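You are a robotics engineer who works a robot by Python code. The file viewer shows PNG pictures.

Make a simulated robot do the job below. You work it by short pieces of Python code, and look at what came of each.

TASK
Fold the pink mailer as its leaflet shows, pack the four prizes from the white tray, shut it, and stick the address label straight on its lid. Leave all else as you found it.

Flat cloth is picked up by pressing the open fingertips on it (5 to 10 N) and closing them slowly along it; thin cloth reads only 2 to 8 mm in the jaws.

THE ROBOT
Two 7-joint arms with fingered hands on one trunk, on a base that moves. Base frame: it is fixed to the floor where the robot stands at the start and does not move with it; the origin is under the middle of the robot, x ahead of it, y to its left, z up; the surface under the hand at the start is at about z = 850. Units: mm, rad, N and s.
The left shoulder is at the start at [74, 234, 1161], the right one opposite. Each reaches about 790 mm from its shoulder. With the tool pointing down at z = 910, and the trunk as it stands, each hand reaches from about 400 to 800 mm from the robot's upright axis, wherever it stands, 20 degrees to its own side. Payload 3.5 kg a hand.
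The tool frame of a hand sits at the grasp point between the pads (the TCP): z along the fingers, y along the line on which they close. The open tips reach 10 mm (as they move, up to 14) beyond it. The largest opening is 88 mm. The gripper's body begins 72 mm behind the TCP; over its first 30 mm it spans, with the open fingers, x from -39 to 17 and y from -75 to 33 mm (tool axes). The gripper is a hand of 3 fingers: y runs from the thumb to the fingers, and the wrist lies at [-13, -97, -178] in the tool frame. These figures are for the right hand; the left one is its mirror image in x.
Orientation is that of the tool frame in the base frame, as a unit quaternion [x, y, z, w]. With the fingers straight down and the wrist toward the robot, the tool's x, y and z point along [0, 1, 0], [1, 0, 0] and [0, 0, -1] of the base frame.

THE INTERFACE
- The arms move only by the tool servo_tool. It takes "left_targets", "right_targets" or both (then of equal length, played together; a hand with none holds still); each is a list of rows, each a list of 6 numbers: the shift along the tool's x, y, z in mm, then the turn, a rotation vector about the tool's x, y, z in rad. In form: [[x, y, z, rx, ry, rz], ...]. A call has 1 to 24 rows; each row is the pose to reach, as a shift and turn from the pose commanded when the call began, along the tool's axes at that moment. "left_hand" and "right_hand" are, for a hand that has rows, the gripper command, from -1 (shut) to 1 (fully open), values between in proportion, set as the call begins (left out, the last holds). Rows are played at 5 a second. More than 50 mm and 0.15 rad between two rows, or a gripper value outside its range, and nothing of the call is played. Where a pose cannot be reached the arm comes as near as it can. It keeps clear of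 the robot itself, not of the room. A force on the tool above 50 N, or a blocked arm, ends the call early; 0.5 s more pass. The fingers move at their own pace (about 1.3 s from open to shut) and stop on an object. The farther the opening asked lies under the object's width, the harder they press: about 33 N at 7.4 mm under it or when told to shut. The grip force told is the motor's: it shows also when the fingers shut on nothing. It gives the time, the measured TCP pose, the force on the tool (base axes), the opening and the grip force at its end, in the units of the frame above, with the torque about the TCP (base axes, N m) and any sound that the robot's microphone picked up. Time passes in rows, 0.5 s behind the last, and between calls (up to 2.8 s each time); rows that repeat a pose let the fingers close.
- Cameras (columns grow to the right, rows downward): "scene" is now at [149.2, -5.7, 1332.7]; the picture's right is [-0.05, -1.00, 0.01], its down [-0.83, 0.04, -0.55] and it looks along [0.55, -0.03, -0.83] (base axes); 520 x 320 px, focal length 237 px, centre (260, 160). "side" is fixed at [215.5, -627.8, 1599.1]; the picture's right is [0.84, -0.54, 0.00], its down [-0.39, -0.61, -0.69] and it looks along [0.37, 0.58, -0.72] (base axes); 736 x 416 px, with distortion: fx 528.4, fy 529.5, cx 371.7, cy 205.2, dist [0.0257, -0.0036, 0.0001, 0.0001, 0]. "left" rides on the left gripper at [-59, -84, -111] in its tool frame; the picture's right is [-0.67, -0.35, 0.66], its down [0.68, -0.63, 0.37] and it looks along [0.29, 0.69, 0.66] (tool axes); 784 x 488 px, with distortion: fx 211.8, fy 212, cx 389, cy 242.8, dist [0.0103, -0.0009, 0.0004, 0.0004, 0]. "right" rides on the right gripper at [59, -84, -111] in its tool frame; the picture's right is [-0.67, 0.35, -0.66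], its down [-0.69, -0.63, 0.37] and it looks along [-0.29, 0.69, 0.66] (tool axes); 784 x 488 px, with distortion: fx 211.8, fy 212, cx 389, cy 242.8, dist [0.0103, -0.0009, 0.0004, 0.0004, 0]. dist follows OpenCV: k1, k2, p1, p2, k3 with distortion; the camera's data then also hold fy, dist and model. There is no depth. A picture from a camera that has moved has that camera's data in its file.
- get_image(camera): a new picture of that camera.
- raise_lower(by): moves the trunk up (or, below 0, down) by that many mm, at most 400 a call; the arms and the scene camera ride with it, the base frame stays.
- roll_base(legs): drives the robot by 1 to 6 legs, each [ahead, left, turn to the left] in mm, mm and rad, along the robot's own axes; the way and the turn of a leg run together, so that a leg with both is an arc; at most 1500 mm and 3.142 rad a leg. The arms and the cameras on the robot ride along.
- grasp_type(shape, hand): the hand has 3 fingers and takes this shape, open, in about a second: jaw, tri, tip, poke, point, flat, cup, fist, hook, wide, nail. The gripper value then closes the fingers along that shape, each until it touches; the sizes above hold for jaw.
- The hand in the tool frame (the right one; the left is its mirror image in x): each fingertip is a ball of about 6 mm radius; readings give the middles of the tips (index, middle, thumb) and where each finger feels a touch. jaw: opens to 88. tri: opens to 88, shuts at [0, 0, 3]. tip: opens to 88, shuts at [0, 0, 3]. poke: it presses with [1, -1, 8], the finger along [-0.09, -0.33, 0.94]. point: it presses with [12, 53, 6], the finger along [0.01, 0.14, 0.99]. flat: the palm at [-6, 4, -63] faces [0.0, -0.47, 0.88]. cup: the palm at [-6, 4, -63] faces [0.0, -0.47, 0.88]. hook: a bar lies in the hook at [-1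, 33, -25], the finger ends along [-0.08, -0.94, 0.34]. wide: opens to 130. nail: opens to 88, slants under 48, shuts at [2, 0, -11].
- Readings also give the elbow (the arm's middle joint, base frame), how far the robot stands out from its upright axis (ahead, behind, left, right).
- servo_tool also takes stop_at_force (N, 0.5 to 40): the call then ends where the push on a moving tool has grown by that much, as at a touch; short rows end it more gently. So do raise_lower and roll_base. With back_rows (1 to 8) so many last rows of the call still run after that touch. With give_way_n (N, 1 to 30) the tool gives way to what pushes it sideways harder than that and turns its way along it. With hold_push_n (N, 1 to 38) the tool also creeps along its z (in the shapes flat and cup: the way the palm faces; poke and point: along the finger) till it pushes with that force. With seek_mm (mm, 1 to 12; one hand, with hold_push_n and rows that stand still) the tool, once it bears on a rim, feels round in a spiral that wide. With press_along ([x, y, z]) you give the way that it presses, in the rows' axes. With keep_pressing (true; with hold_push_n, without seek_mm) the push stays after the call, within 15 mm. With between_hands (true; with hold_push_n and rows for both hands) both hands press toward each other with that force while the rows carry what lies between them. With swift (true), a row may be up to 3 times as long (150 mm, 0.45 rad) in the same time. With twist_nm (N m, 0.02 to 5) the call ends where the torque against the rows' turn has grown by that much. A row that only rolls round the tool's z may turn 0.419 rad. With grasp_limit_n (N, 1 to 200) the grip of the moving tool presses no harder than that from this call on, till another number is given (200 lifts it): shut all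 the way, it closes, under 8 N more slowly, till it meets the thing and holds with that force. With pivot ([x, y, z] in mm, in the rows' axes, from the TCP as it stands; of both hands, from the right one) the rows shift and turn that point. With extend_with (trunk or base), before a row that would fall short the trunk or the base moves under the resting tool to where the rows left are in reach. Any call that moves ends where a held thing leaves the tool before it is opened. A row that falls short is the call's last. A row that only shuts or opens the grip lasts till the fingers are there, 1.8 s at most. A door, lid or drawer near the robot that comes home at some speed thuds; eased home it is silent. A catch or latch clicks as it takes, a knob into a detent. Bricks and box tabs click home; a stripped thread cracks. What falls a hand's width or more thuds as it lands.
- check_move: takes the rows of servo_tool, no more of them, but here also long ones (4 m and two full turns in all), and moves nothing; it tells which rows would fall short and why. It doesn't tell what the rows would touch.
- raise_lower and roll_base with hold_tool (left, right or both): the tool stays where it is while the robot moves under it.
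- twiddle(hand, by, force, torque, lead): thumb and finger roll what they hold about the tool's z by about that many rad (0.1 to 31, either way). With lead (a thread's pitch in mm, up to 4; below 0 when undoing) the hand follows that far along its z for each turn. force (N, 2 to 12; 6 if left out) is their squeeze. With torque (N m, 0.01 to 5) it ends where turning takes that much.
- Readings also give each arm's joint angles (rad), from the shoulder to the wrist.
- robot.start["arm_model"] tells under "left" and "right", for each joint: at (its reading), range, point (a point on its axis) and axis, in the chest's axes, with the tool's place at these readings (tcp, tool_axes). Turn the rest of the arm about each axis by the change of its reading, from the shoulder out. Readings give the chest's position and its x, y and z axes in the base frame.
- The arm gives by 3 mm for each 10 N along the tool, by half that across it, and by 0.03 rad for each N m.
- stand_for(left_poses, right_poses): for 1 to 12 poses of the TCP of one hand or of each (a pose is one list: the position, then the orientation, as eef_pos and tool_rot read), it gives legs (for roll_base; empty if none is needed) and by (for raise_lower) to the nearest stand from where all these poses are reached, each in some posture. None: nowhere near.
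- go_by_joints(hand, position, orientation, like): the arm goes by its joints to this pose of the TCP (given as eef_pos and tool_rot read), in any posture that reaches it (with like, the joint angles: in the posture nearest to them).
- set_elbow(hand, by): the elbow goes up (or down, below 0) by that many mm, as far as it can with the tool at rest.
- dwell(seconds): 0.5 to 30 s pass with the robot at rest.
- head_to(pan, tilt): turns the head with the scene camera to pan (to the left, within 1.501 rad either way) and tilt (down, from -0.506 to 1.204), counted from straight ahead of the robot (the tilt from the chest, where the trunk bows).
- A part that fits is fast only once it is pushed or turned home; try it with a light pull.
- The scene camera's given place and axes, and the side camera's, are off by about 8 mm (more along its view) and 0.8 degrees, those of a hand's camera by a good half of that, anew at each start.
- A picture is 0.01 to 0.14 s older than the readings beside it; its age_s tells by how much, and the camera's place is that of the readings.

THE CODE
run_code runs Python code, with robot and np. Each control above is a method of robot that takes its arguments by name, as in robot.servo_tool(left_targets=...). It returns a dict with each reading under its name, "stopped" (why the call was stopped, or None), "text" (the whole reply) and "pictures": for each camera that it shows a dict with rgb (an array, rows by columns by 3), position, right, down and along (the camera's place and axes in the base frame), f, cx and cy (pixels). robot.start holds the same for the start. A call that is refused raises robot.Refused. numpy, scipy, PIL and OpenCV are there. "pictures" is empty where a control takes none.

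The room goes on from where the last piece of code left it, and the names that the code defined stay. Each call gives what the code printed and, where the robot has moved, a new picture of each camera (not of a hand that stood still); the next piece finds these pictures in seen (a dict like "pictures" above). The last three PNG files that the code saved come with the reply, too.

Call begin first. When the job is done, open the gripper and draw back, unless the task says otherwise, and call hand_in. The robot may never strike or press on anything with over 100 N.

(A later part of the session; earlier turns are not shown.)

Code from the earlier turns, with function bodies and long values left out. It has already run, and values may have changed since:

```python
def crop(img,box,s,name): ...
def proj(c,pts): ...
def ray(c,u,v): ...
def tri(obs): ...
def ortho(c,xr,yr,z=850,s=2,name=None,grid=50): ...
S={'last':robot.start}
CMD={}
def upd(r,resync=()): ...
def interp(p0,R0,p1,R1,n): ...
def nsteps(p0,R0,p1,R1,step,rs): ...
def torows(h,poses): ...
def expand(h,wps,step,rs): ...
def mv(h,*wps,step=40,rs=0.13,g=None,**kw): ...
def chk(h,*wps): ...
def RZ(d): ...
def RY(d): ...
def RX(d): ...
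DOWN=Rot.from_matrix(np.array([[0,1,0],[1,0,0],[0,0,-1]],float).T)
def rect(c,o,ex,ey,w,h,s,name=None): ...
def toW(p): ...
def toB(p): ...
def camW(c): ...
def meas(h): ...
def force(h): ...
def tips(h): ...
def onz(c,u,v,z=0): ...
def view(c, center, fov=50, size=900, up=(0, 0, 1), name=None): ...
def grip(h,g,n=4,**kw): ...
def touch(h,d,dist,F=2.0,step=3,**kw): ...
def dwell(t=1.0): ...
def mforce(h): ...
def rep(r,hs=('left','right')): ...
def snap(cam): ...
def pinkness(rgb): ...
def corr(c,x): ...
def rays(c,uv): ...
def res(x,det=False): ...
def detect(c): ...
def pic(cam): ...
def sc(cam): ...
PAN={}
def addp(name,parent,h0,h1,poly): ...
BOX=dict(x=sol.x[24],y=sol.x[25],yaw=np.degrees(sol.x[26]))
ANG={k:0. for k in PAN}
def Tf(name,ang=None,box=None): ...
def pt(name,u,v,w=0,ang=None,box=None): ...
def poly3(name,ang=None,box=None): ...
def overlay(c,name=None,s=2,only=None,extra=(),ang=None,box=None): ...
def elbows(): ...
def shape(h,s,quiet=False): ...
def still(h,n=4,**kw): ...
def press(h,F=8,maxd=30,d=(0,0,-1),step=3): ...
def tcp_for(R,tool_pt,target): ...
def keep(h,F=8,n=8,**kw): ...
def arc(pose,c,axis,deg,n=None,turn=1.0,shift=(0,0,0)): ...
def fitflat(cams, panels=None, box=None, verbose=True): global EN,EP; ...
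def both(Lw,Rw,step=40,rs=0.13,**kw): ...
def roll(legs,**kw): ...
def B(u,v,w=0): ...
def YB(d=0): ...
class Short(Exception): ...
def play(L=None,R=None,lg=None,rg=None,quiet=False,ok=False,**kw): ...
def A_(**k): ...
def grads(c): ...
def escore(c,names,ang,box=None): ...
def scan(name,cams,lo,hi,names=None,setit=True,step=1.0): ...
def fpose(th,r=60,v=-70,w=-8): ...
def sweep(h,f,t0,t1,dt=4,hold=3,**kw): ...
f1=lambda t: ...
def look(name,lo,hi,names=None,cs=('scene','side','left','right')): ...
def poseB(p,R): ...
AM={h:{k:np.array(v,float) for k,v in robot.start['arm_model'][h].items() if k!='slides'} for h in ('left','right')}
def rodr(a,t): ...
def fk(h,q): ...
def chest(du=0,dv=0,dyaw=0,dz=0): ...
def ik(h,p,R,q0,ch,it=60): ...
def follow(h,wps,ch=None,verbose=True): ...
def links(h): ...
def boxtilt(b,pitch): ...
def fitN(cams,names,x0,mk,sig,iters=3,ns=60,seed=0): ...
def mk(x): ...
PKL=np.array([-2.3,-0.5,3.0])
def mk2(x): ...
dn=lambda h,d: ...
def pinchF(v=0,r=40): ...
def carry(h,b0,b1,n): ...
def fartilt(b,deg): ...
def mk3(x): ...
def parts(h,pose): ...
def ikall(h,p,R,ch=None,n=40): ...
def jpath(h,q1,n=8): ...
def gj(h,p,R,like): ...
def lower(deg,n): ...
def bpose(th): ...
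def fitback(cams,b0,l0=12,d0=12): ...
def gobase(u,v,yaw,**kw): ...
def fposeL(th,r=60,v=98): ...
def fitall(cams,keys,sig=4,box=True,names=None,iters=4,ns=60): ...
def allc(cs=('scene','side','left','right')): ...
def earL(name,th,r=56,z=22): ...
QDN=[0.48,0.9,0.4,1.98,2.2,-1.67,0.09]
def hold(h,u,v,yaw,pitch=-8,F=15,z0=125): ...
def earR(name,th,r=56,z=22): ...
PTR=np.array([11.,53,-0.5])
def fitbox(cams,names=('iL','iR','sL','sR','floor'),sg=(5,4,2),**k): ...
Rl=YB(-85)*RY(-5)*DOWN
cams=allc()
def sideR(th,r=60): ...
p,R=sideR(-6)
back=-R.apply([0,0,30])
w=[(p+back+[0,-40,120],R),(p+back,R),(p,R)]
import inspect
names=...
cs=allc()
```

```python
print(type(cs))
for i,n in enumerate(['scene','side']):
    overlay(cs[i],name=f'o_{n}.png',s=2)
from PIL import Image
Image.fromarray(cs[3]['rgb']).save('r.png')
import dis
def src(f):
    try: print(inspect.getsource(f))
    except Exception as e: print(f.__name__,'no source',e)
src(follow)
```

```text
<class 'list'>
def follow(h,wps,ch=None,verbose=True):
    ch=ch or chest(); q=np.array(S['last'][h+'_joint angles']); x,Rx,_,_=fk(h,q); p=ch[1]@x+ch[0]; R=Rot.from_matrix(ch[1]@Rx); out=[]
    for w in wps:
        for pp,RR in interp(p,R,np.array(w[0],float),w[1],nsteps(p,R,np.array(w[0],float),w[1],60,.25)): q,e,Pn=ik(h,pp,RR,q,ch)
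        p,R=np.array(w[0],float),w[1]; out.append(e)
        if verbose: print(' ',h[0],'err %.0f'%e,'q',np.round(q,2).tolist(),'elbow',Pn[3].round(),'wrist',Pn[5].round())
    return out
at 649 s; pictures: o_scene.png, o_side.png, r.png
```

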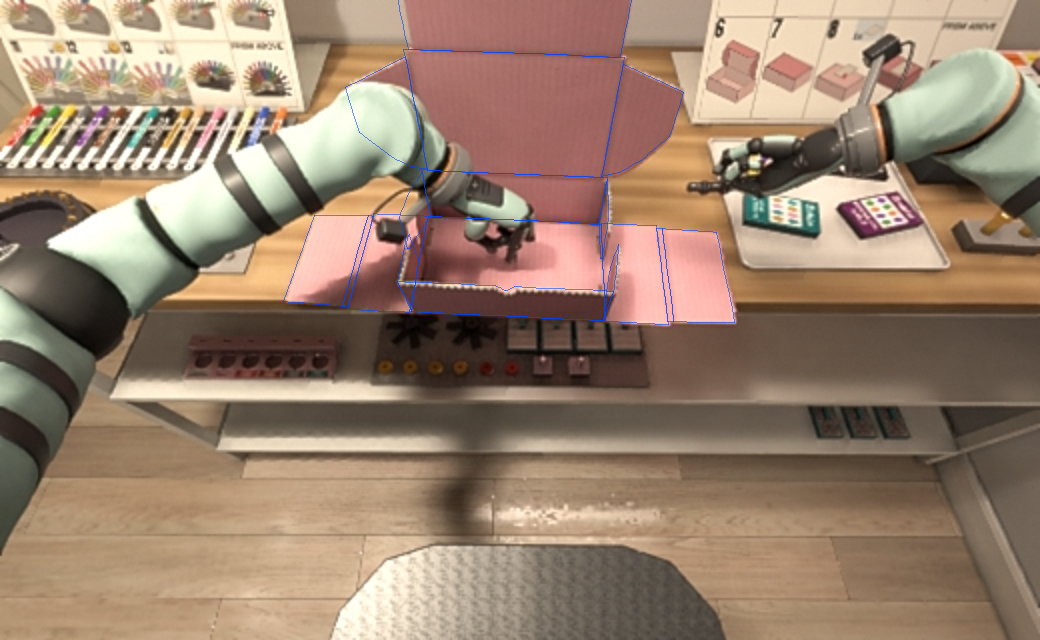

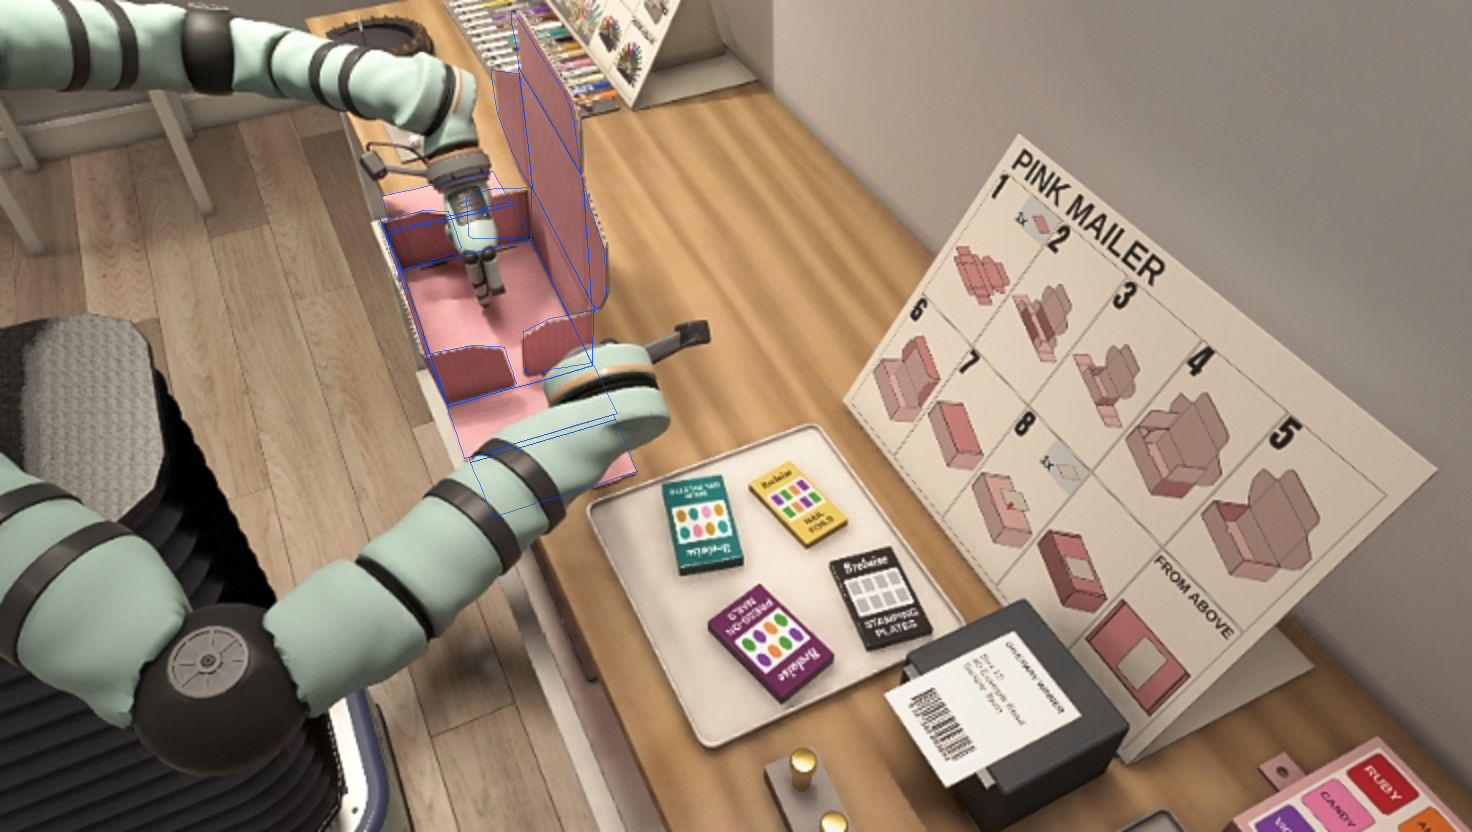

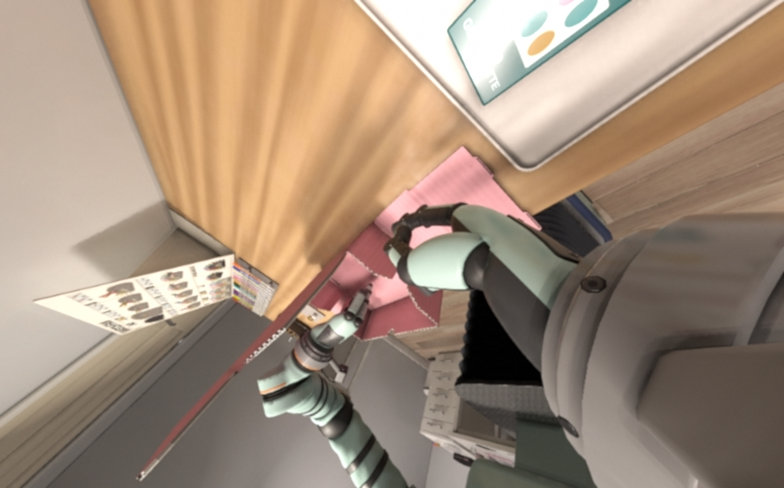

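```python
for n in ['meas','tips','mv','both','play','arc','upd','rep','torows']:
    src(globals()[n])
print(AM['right']['range'],AM['left']['range'])
elbows()
print(S['last']['text'])
```

```text
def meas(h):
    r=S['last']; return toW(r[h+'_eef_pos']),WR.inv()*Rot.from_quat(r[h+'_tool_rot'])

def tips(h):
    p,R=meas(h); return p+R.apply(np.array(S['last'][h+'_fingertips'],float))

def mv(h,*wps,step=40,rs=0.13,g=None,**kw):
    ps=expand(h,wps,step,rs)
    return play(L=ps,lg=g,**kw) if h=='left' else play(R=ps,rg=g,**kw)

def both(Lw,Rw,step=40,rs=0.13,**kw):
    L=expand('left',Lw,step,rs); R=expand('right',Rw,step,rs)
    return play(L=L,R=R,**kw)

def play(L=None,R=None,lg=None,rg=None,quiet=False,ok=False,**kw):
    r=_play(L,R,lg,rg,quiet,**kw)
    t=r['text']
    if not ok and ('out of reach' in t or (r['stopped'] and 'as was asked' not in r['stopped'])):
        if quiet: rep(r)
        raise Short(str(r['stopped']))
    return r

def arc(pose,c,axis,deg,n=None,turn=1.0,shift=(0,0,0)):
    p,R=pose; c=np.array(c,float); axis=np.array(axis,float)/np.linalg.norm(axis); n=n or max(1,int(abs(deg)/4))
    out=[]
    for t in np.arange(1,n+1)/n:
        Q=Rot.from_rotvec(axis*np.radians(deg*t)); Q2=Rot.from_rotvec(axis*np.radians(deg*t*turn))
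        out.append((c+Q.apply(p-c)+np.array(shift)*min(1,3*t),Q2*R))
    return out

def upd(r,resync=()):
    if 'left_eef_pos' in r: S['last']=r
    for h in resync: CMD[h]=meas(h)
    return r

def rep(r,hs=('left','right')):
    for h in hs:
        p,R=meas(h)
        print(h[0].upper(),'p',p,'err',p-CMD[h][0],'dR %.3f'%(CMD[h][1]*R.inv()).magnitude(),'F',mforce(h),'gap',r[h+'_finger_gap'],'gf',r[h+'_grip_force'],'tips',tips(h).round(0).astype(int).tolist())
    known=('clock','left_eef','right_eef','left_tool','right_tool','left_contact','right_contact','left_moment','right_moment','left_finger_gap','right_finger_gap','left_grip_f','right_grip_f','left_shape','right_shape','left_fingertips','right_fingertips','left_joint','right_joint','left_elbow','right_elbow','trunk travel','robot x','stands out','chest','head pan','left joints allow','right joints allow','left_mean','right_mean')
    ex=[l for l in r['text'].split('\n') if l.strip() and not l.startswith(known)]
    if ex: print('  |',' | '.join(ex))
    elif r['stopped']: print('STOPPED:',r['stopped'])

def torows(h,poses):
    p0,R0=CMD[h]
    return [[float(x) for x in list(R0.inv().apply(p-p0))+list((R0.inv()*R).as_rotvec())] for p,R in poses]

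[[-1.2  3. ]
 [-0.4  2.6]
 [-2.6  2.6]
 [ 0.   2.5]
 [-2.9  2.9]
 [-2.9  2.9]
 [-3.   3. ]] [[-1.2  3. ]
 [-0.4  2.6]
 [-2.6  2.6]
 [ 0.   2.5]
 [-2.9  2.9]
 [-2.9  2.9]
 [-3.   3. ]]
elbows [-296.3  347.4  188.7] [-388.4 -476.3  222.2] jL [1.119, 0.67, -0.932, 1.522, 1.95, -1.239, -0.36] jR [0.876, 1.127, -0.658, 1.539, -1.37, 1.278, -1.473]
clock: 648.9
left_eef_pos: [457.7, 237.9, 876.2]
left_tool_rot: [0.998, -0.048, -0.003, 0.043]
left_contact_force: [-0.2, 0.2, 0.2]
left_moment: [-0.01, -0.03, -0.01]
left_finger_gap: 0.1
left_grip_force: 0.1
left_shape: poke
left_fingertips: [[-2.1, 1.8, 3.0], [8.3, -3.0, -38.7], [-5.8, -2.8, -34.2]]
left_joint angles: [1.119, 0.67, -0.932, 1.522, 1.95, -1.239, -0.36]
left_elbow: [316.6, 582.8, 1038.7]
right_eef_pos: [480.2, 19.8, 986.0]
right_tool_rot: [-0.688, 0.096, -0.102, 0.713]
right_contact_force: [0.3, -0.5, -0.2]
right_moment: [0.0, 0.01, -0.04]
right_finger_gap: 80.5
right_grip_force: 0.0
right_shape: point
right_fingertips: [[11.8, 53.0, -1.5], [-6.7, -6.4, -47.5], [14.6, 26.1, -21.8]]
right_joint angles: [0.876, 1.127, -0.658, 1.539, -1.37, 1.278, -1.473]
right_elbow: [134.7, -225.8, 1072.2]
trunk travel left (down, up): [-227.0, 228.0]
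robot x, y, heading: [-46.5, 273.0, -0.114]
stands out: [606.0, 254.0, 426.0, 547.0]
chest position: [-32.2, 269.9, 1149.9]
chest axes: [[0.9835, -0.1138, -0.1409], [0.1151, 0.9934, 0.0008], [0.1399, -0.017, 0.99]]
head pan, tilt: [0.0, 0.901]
at 649 s; pictures: none, as the robot has not moved
```

```python
def flapR(t1,t2,t3,u,r=52,yaw=-108,pitch=95,w=-7.0):
    R=YB(yaw)*RY(pitch)*DOWN
    return tcp_for(R,PTR,pt('iR',u,-195-r,w,A_(sR=t1,pR=t2,iR=t3))),R
for yaw in (-95,-108,-120):
    print('yaw',yaw)
    wps=[flapR(0,0,0,-105,yaw=yaw,w=60),flapR(0,0,0,-105,yaw=yaw,w=-18),flapR(0,0,0,-58,yaw=yaw,w=-18),flapR(20,12,12,-50,yaw=yaw),flapR(50,12,12,-25,yaw=yaw),flapR(90,12,12,-20,yaw=yaw),flapR(90,45,45,-20,yaw=yaw,pitch=65),flapR(90,60,60,-20,yaw=yaw,pitch=50)]
    follow('right',wps)
print(pt('iR',-58,-247,0),pt('iR',-68,-266,0))
```

```text
yaw -95
  r err 0 q [0.15, 1.48, -0.29, 2.07, -1.06, 1.01, -1.61] elbow [-532. -539.  258.] wrist [-283. -410.  195.]
  r err 0 q [0.18, 1.32, -0.46, 1.95, -1.17, 0.99, -1.72] elbow [-529. -528.  208.] wrist [-283. -410.  117.]
  r err 0 q [0.35, 1.24, -0.53, 1.78, -1.22, 1.09, -1.73] elbow [-493. -516.  192.] wrist [-236. -413.  117.]
  r err 0 q [0.44, 1.34, -0.46, 1.91, -1.19, 1.1, -1.54] elbow [-483. -524.  229.] wrist [-227. -398.  195.]
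  r err 0 q [0.67, 1.29, -0.53, 1.93, -1.27, 1.11, -1.31] elbow [-440. -510.  235.] wrist [-200. -354.  245.]
  r err 0 q [0.9, 1.13, -0.69, 1.98, -1.47, 1.01, -0.96] elbow [-384. -476.  227.] wrist [-190. -266.  265.]
  r err 0 q [1.39, 0.92, -1.12, 1.89, -1.92, 1.34, -0.59] elbow [-296. -395.  285.] wrist [-176. -134.  297.]
  r err 0 q [1.54, 0.78, -1.29, 1.78, -2.01, 1.53, -0.58] elbow [-271. -347.  305.] wrist [-168.  -79.  286.]
yaw -108
  r err 0 q [-0.05, 1.52, -0.16, 2.23, -1.09, 0.68, -1.31] elbow [-557. -542.  272.] wrist [-323. -394.  195.]
  r err 0 q [0.03, 1.35, -0.39, 2.09, -1.2, 0.67, -1.43] elbow [-555. -532.  215.] wrist [-323. -394.  117.]
  r err 0 q [0.22, 1.28, -0.47, 1.95, -1.24, 0.76, -1.42] elbow [-521. -523.  198.] wrist [-276. -397.  117.]
  r err 0 q [0.31, 1.41, -0.41, 2.08, -1.23, 0.77, -1.2] elbow [-507. -533.  242.] wrist [-267. -382.  195.]
  r err 0 q [0.61, 1.38, -0.54, 2.11, -1.37, 0.79, -0.9] elbow [-461. -522.  251.] wrist [-240. -338.  245.]
  r err 0 q [0.92, 1.21, -0.76, 2.16, -1.75, 0.77, -0.43] elbow [-393. -487.  244.] wrist [-231. -251.  265.]
  r err 0 q [1.41, 0.92, -1.14, 1.96, -2.06, 1.32, -0.24] elbow [-294. -393.  289.] wrist [-196. -124.  297.]
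  r err 0 q [1.55, 0.77, -1.3, 1.8, -2.07, 1.52, -0.3] elbow [-269. -343.  307.] wrist [-175.  -72.  286.]
yaw -120
  r err 0 q [-0.14, 1.63, -0.18, 2.37, -1.26, 0.31, -0.84] elbow [-560. -543.  303.] wrist [-356. -372.  195.]
  r err 0 q [-0.0, 1.43, -0.48, 2.23, -1.4, 0.3, -0.94] elbow [-558. -538.  237.] wrist [-356. -372.  117.]
  r err 0 q [0.17, 1.35, -0.53, 2.1, -1.41, 0.43, -0.97] elbow [-531. -530.  214.] wrist [-309. -374.  117.]
  r err 0 q [0.3, 1.51, -0.49, 2.23, -1.46, 0.43, -0.67] elbow [-514. -537.  268.] wrist [-301. -360.  195.]
  r err 0 q [0.62, 1.45, -0.61, 2.26, -1.75, 0.58, -0.29] elbow [-467. -526.  269.] wrist [-273. -315.  245.]
  r err 0 q [0.89, 1.18, -0.75, 2.29, -2.24, 0.83, 0.1] elbow [-392. -483.  234.] wrist [-264. -228.  265.]
  r err 0 q [1.38, 0.88, -1.1, 2.01, -2.25, 1.42, 0.02] elbow [-291. -385.  277.] wrist [-212. -110.  297.]
  r err 0 q [1.51, 0.74, -1.25, 1.8, -2.19, 1.6, -0.1] elbow [-267. -337.  293.] wrist [-180.  -64.  286.]
[-186.4 -228.     1. ] [-197.4 -246.5    1. ]
at 649 s; pictures: none, as the robot has not moved
```

```python
hold('left',0,32,-76,z0=30)
mv('right',flapR(0,0,0,-105,w=80),flapR(0,0,0,-105,w=-18),step=30)
cs=allc()
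c=cs[3]
view(c,pt('iR',-68,-255,0),fov=40,size=700,name='v1.png')
view(cs[0],pt('iR',-68,-255,0),fov=22,size=700,name='v2.png')
print(tips('right'))
```

```text
L p [-111.9   46.6   10.7] err [ 0.9 -0.4 -0.6] dR 0.005 F [ 1.3 -0.  13.3] gap 0.1 gf 0.1 tips [[-114, 46, 8], [-105, 56, 49], [-119, 53, 44]]
  | left_still pressing with: 15 | left_touch: [[-4.0, 1.8, 8.4], -, -]
R p [-246.  -227.8   38.4] err [-0.9 -2.2  2.6] dR 0.005 F [ 0.5  0.1 -0.2] gap 80.5 gf 0.1 tips [[-234, -229, -15], [-269, -270, 40], [-239, -251, 10]]
  | left_still pressing with: 15 | left_touch: [[-3.8, 2.8, 9.0], -, -]
[[-233.7 -228.8  -14.5]
 [-269.3 -270.1   40.4]
 [-239.2 -251.    10.4]]
at 657 s; pictures: scene, right, left, side, v1.png, v2.png
```

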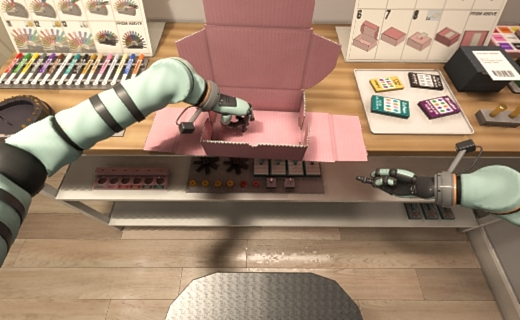

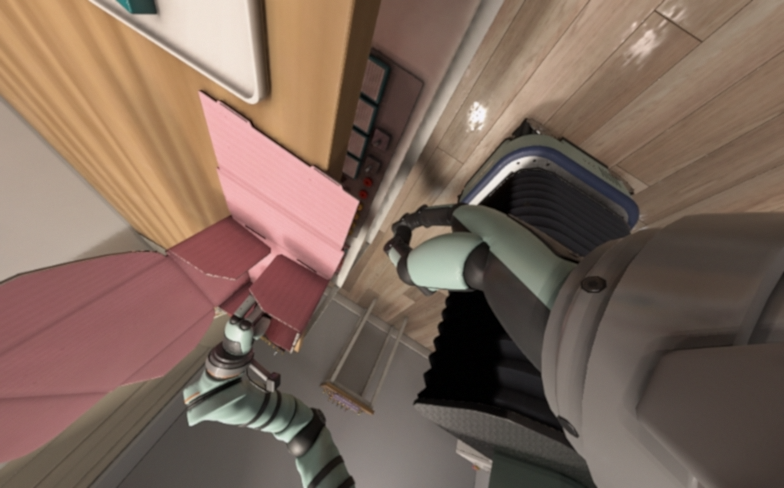

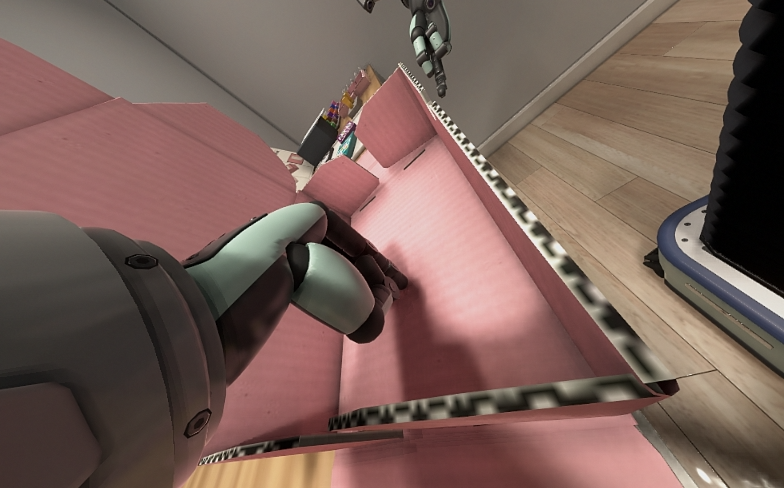

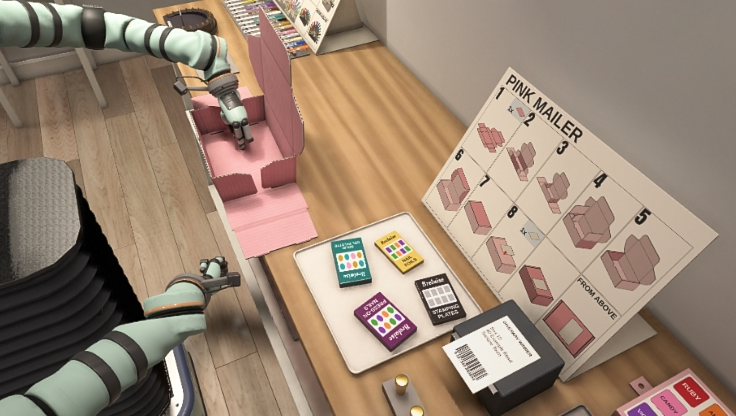

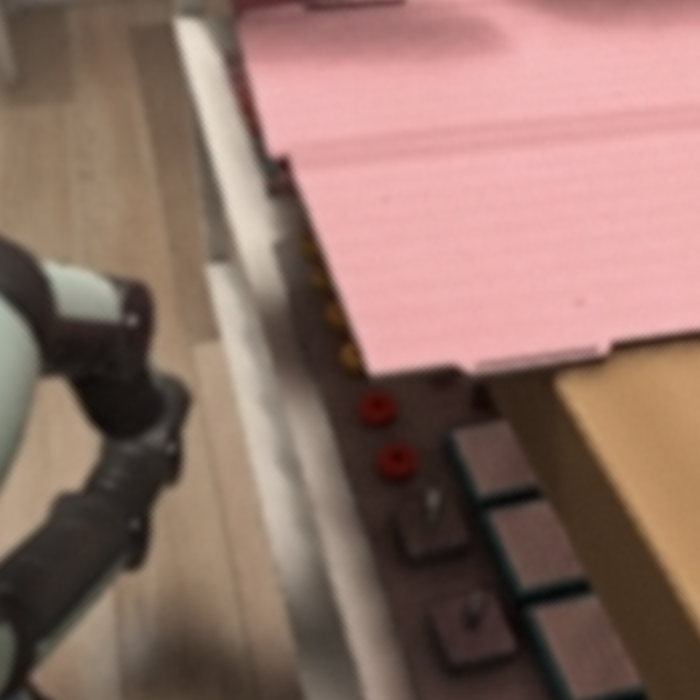

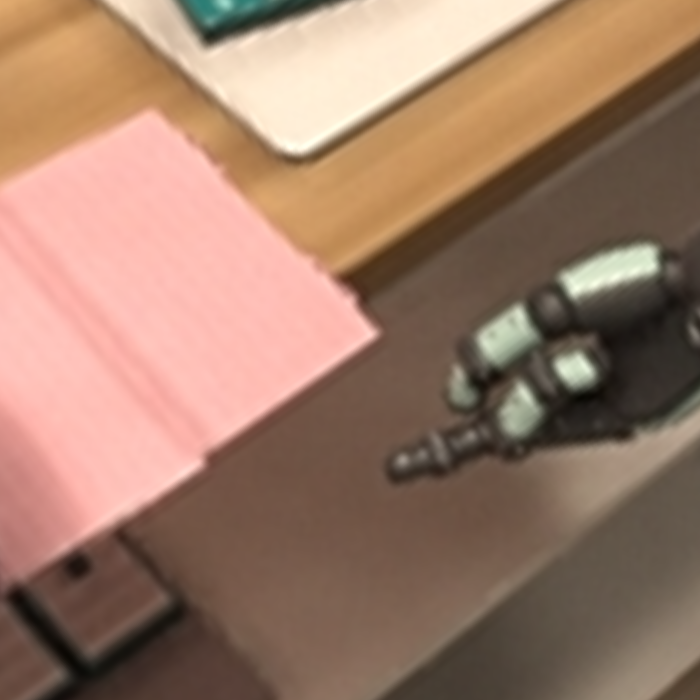

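```python
r=mv('right',flapR(0,0,0,-56,r=50,w=-17),step=6,stop_at_force=1.5)
print(r['stopped'])
if not r['stopped']:
    f=lambda t: flapR(t,np.interp(t,[0,15,30],[0,5,10]),np.interp(t,[0,15,30],[0,5,10]),np.interp(t,[0,10,30],[-56,-55,-40]),r=50,w=np.interp(t,[0,5],[-17,-7]))
    sweep('right',f,0,22,dt=2)
    cs=allc()
    view(cs[0],pt('iR',-68,-230,0)+[0,0,30],fov=35,size=700,name='v2.png')
```

```text
R p [-198.1 -225.3   35.7] err [-2.   0.7 -1.1] dR 0.002 F [-0.1  0.1  0.8] gap 80.5 gf 0.0 tips [[-186, -227, -17], [-221, -268, 38], [-191, -249, 8]]
  | left_still pressing with: 15 | left_touch: [[-4.7, 3.3, 8.9], -, -] | right_touch: [-, -, [14.2, 32.1, -23.2]]
None
R p [-186.3 -214.1  108.5] err [-0.8  0.5 -0.4] dR 0.004 F [-0.7 -1.6 -0.2] gap 80.5 gf 0.0 tips [[-173, -214, 58], [-210, -256, 111], [-180, -238, 81]]
  | left_still pressing with: 15 | left_touch: [[-4.2, 3.1, 9.9], -, -] | right_touch: [[10.0, 48.2, 2.1], -, [11.6, 31.6, -16.7]]
at 663 s; pictures: scene, right, side, v2.png
```

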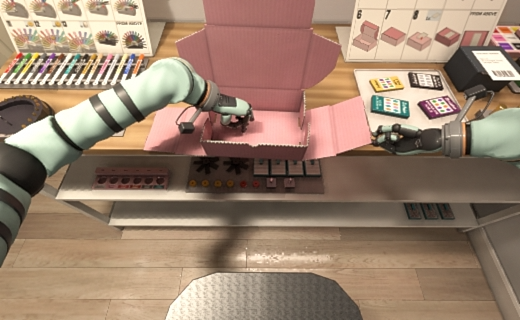

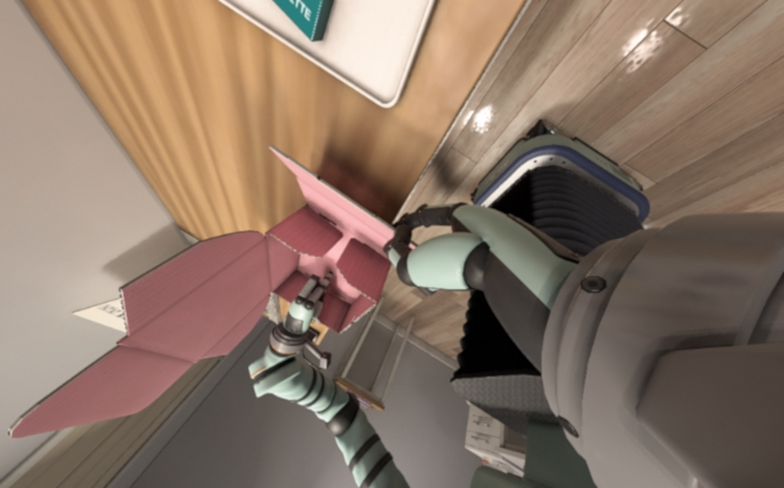

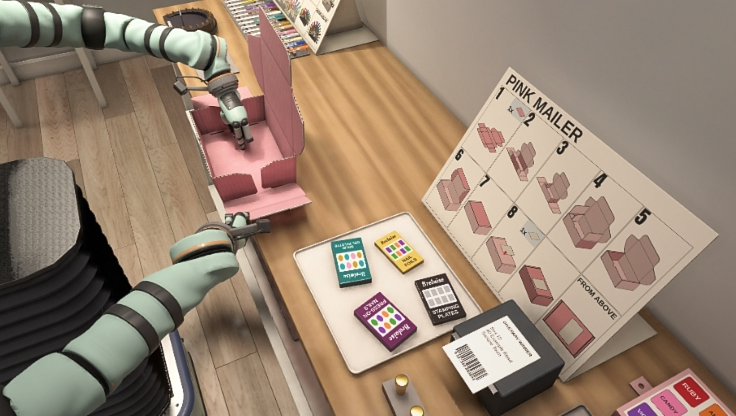

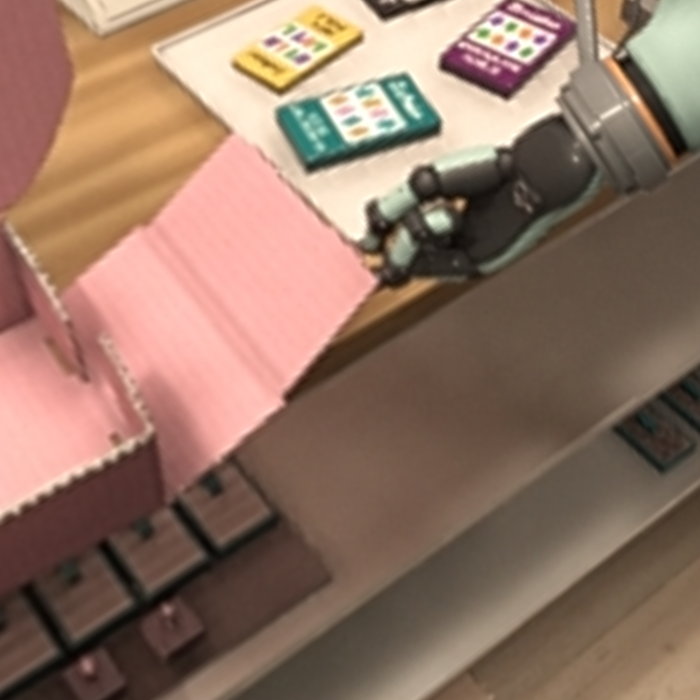

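```python
ANG.update(sR=22,pR=6,iR=6)
fitall(cs,['sR','pR','iR'],sig=5,box=False,names=['sR','iR'])
f=lambda t: flapR(t,np.interp(t,[22,40],[7,10]),np.interp(t,[22,40],[7,10]),np.interp(t,[22,50],[-46,-22]),r=np.interp(t,[22,35],[51,54]))
sweep('right',f,24,55,dt=3)
cs=allc()
ANG.update(sR=55,pR=10,iR=10)
fitall(cs,['sR','pR','iR'],sig=5,box=True,names=['sR','iR','floor','F','sL','iL'])
overlay(cs[0],name='o1.png',s=2); overlay(cs[3],name='o2.png',s=1.5,only=['sR','iR','floor','eFR','eBR'])
print(BOX)
```

```text
fit [-116.1   15.8   -2.9   19.5    6.1   13.9] 110.0
{'sR': 20, 'pR': 6, 'iR': 14}
R p [-159.  -163.3  170.8] err [-0.1  0.   0.5] dR 0.002 F [-0.3 -0.7 -0.5] gap 80.5 gf 0.1 tips [[-147, -162, 120], [-182, -206, 173], [-152, -187, 144]]
  | left_still pressing with: 15 | left_touch: [[-3.6, 4.2, 9.7], -, -] | right_touch: [[10.1, 50.8, 4.9], -, -]
fit [-115.    15.3   -2.8   56.    12.7    5.1] 101.8
{'sR': 56, 'pR': 13, 'iR': 5}
{'x': np.float64(-115.01031246469311), 'y': np.float64(15.266233722283244), 'yaw': np.float64(-2.782560956547596)}
at 666 s; pictures: scene, right, side, o1.png, o2.png
```

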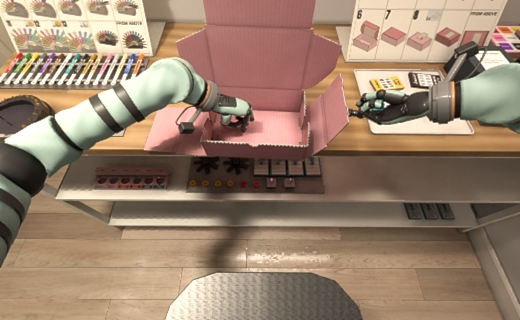

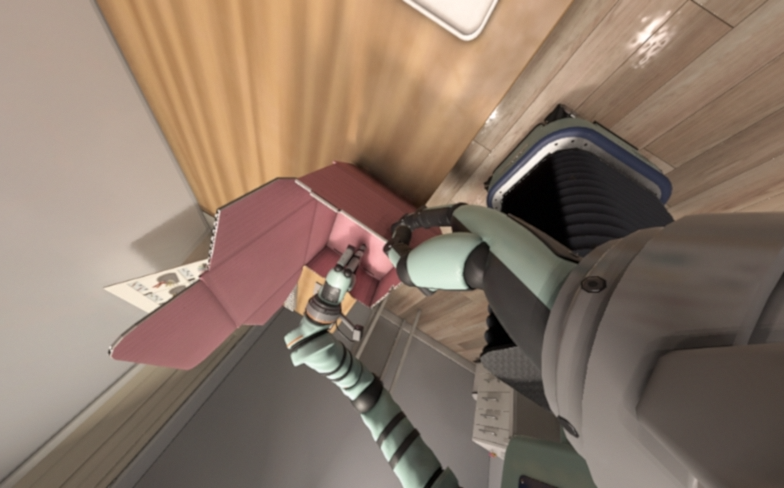

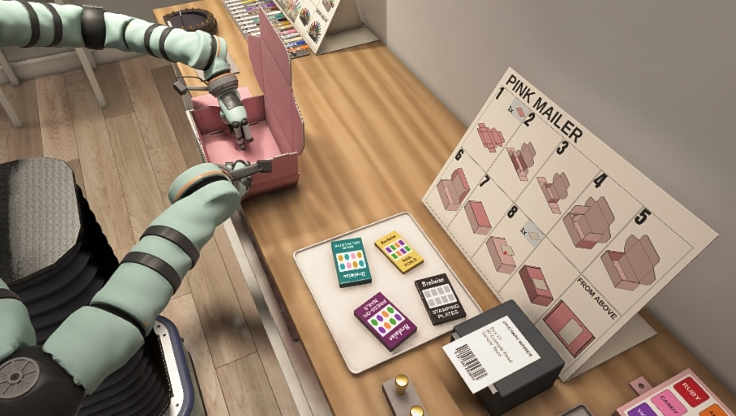

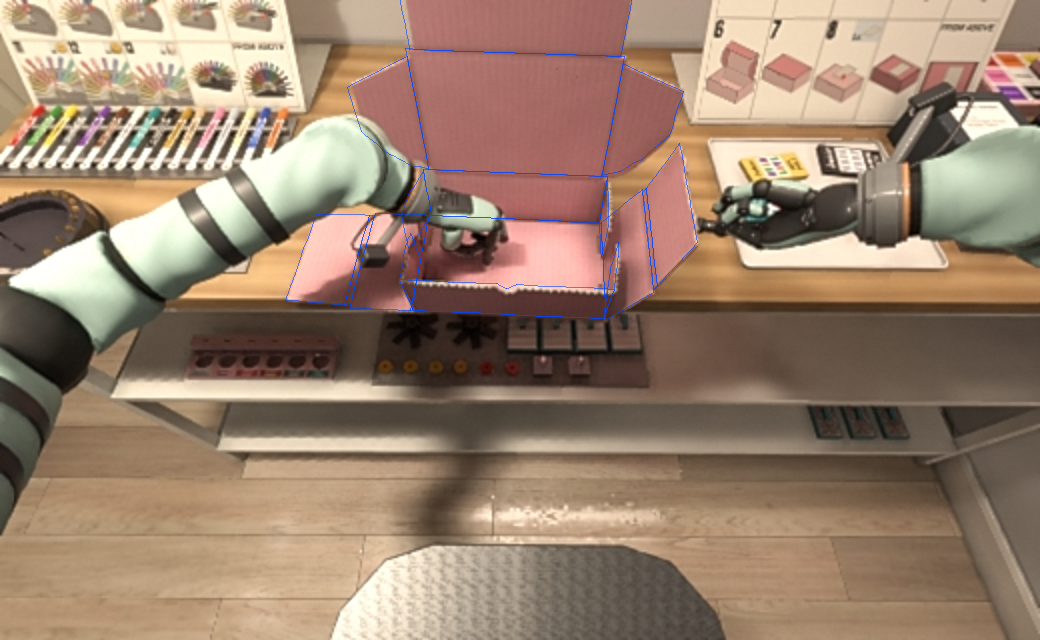

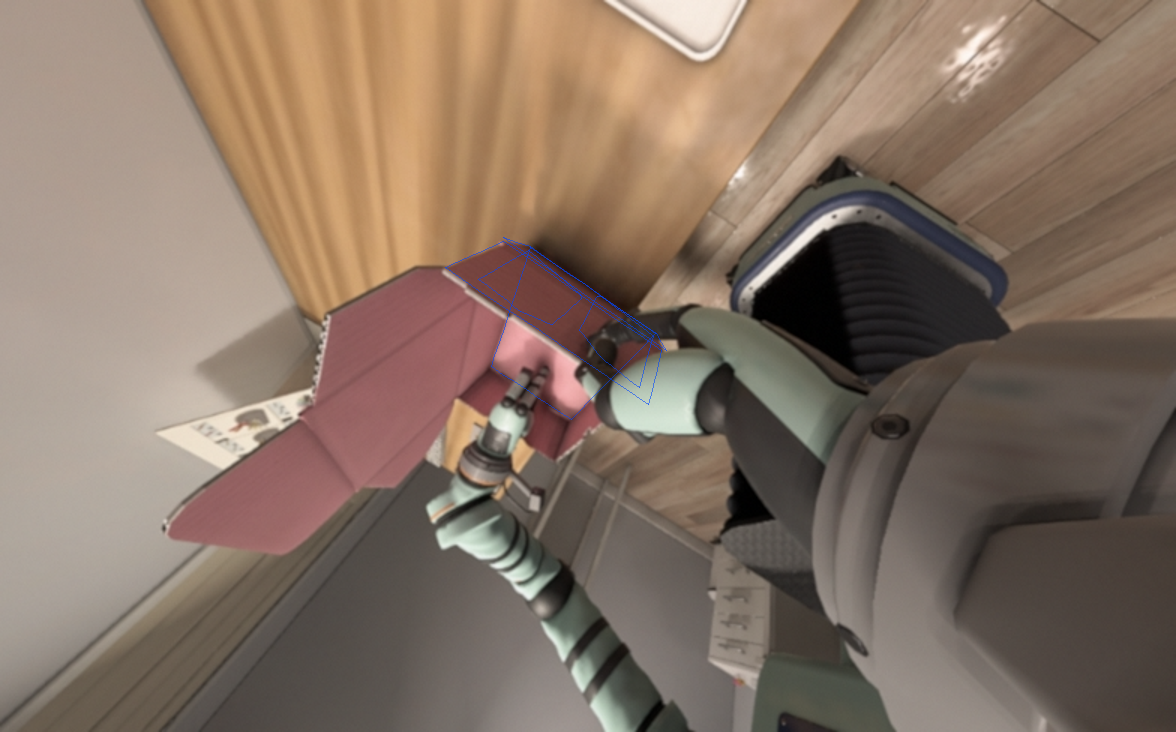

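```python
f=lambda t: flapR(t,10,10,np.interp(t,[55,75],[-22,-10]),r=np.interp(t,[55,90],[54,50]))
sweep('right',f,57,93,dt=3)
cs=allc()
ANG.update(sR=90,pR=13,iR=10)
fitall(cs,['sR','pR','iR'],sig=5,box=True,names=['sR','iR','floor','F','sL','iL'])
overlay(cs[0],name='o1.png',s=2); overlay(cs[2],name='o2.png',s=1.5,only=['sR','iR','floor','eFR','eBR'])
print(BOX)
```

```text
R p [-143.7  -79.8  183. ] err [-2.3  0.8  0.7] dR 0.007 F [-0.  -2.1  0.3] gap 80.5 gf 0.1 tips [[-132, -79, 132], [-167, -122, 185], [-137, -104, 157]]
  | left_still pressing with: 15 | left_touch: [[-3.6, 5.7, 9.1], -, -] | right_touch: [[8.3, 56.2, 3.3], -, -]
fit [-113.8   13.2   -3.5   91.7   13.8   17.5] 95.7
{'sR': 92, 'pR': 14, 'iR': 18}
{'x': np.float64(-113.76052112217191), 'y': np.float64(13.172630591492076), 'yaw': np.float64(-3.4539076448399535)}
at 670 s; pictures: scene, right, side, o1.png, o2.png
```

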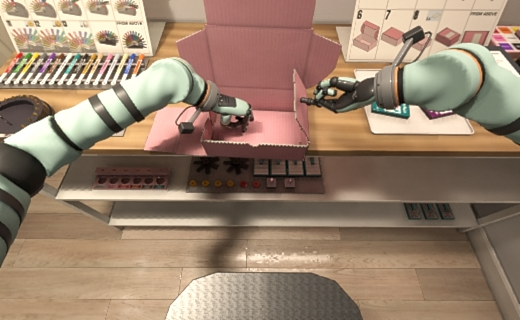

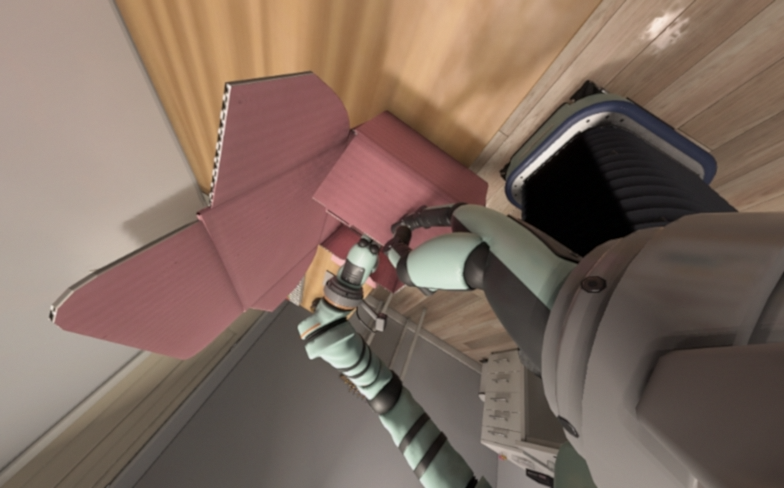

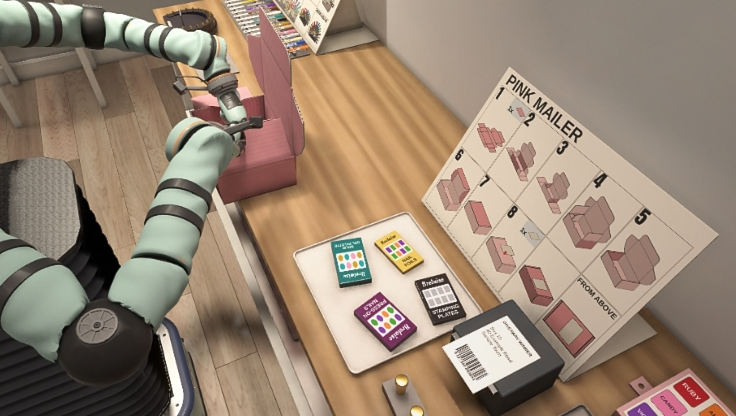

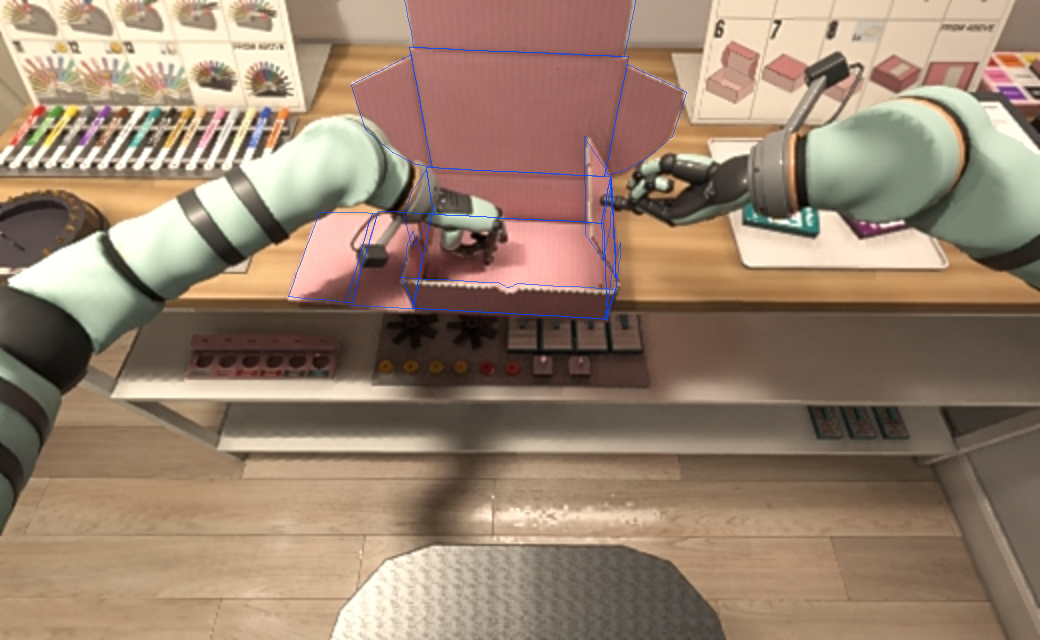

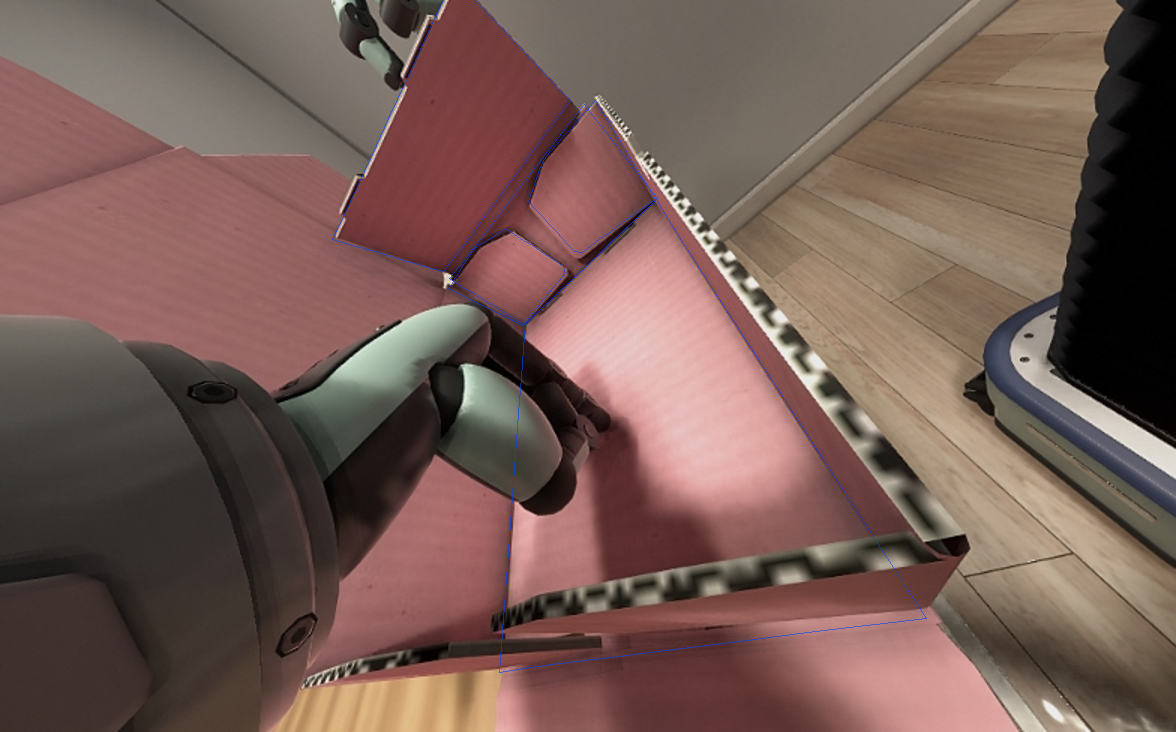

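```python
BOX.update(x=-115.0,y=15.0,yaw=-2.9)
f=lambda t: flapR(t,np.interp(t,[55,90],[0,10]),np.interp(t,[55,90],[0,10]),-10,r=50)
sweep('right',f,90,52,dt=5,hold=0,quiet=True)
mv('right',([-130,-260,230],RZ(-105)*RY(98)*DOWN))
cs=allc()
ANG.update(sR=60,pR=2,iR=2)
fitall(cs,['sR','pR','iR','eFR','eBR','F','B','lid','dL'],sig=3,box=[1,1,.4])
overlay(cs[0],name='o1.png',s=2); overlay(cs[3],name='o2.png',s=1.5)
print(BOX)
QDNr=QDN
o=ikall('right',[-130,-290,240],RZ(55)*RY(-30)*DOWN)
q,e,Pn=ik('right',[-130,-290,240],RZ(55)*RY(-30)*DOWN,QDN,chest()); print(q,e)
jpath('right',q)
```

```text
R p [-128.2 -259.5  230.9] err [1.8 0.5 0.9] dR 0.002 F [0.6 0.1 1. ] gap 0.2 gf 0.0 tips [[-115, -255, 178], [-147, -304, 231], [-119, -281, 203]]
  | left_still pressing with: 15 | left_touch: [[-4.2, 4.6, 9.5], -, -]
fit [-115.2   15.    -3.1   58.8   -1.3    4.6   81.8   88.8   85.1   83.2    3.4   13.5] 91.5
{'sR': 59, 'pR': -1, 'iR': 5, 'eFR': 82, 'eBR': 89, 'F': 85, 'B': 83, 'lid': 3, 'dL': 14}
{'x': np.float64(-115.15746259985934), 'y': np.float64(14.981907088119423), 'yaw': np.float64(-3.05216190992529)}
  m 0.68 [0.51, 1.21, 0.08, 1.83, -1.54, 1.23, 2.23] elbow [-464. -512.  214.] wrist [-219. -439.  346.]
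  m 0.68 [0.54, 1.06, 0.18, 1.83, -1.75, 1.42, 2.22] elbow [-448. -493.  180.] wrist [-219. -439.  346.]
  m 0.68 [0.56, 1.55, -0.25, 1.84, -1.02, 0.87, 2.1] elbow [-487. -532.  302.] wrist [-219. -439.  346.]
  m 0.67 [0.61, 0.81, 0.34, 1.84, 2.15, -1.77, 0.07] elbow [-416. -448.  137.] wrist [-219. -439.  345.]
  m 0.67 [0.66, 0.71, 0.42, 1.84, 2.15, -1.93, 0.15] elbow [-400. -424.  123.] wrist [-219. -439.  346.]
  m 0.67 [0.68, 1.65, -0.45, 1.84, -0.81, 0.79, 1.99] elbow [-491. -531.  333.] wrist [-219. -439.  346.]
[ 0.6  0.9  0.3  1.8  2.2 -1.7  0. ] 0.01711465799393496
  tcp [-132. -258.  234.] elbow [-465. -524.  270.] wrist [-193. -438.  305.] cam [-106. -391.  302.]
  tcp [ -93. -252.  327.] elbow [-458. -519.  254.] wrist [-191. -429.  313.] cam [ -97. -403.  327.]
  tcp [ -58. -290.  397.] elbow [-451. -513.  238.] wrist [-191. -423.  321.] cam [ -93. -421.  330.]
  tcp [ -27. -348.  420.] elbow [-445. -507.  222.] wrist [-193. -420.  329.] cam [ -96. -429.  313.]
  tcp [  -4. -392.  395.] elbow [-439. -499.  206.] wrist [-196. -419.  335.] cam [-109. -420.  289.]
  tcp [   2. -400.  341.] elbow [-435. -491.  190.] wrist [-200. -421.  341.] cam [-133. -396.  272.]
  tcp [ -18. -371.  287.] elbow [-430. -481.  175.] wrist [-205. -425.  344.] cam [-169. -371.  270.]
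  tcp [ -65. -327.  252.] elbow [-427. -471.  160.] wrist [-212. -431.  346.] cam [-210. -357.  281.]
  tcp [-130. -290.  240.] elbow [-424. -460.  145.] wrist [-219. -439.  345.] cam [-252. -361.  294.]
at 674 s; pictures: scene, right, side, o1.png, o2.png
```

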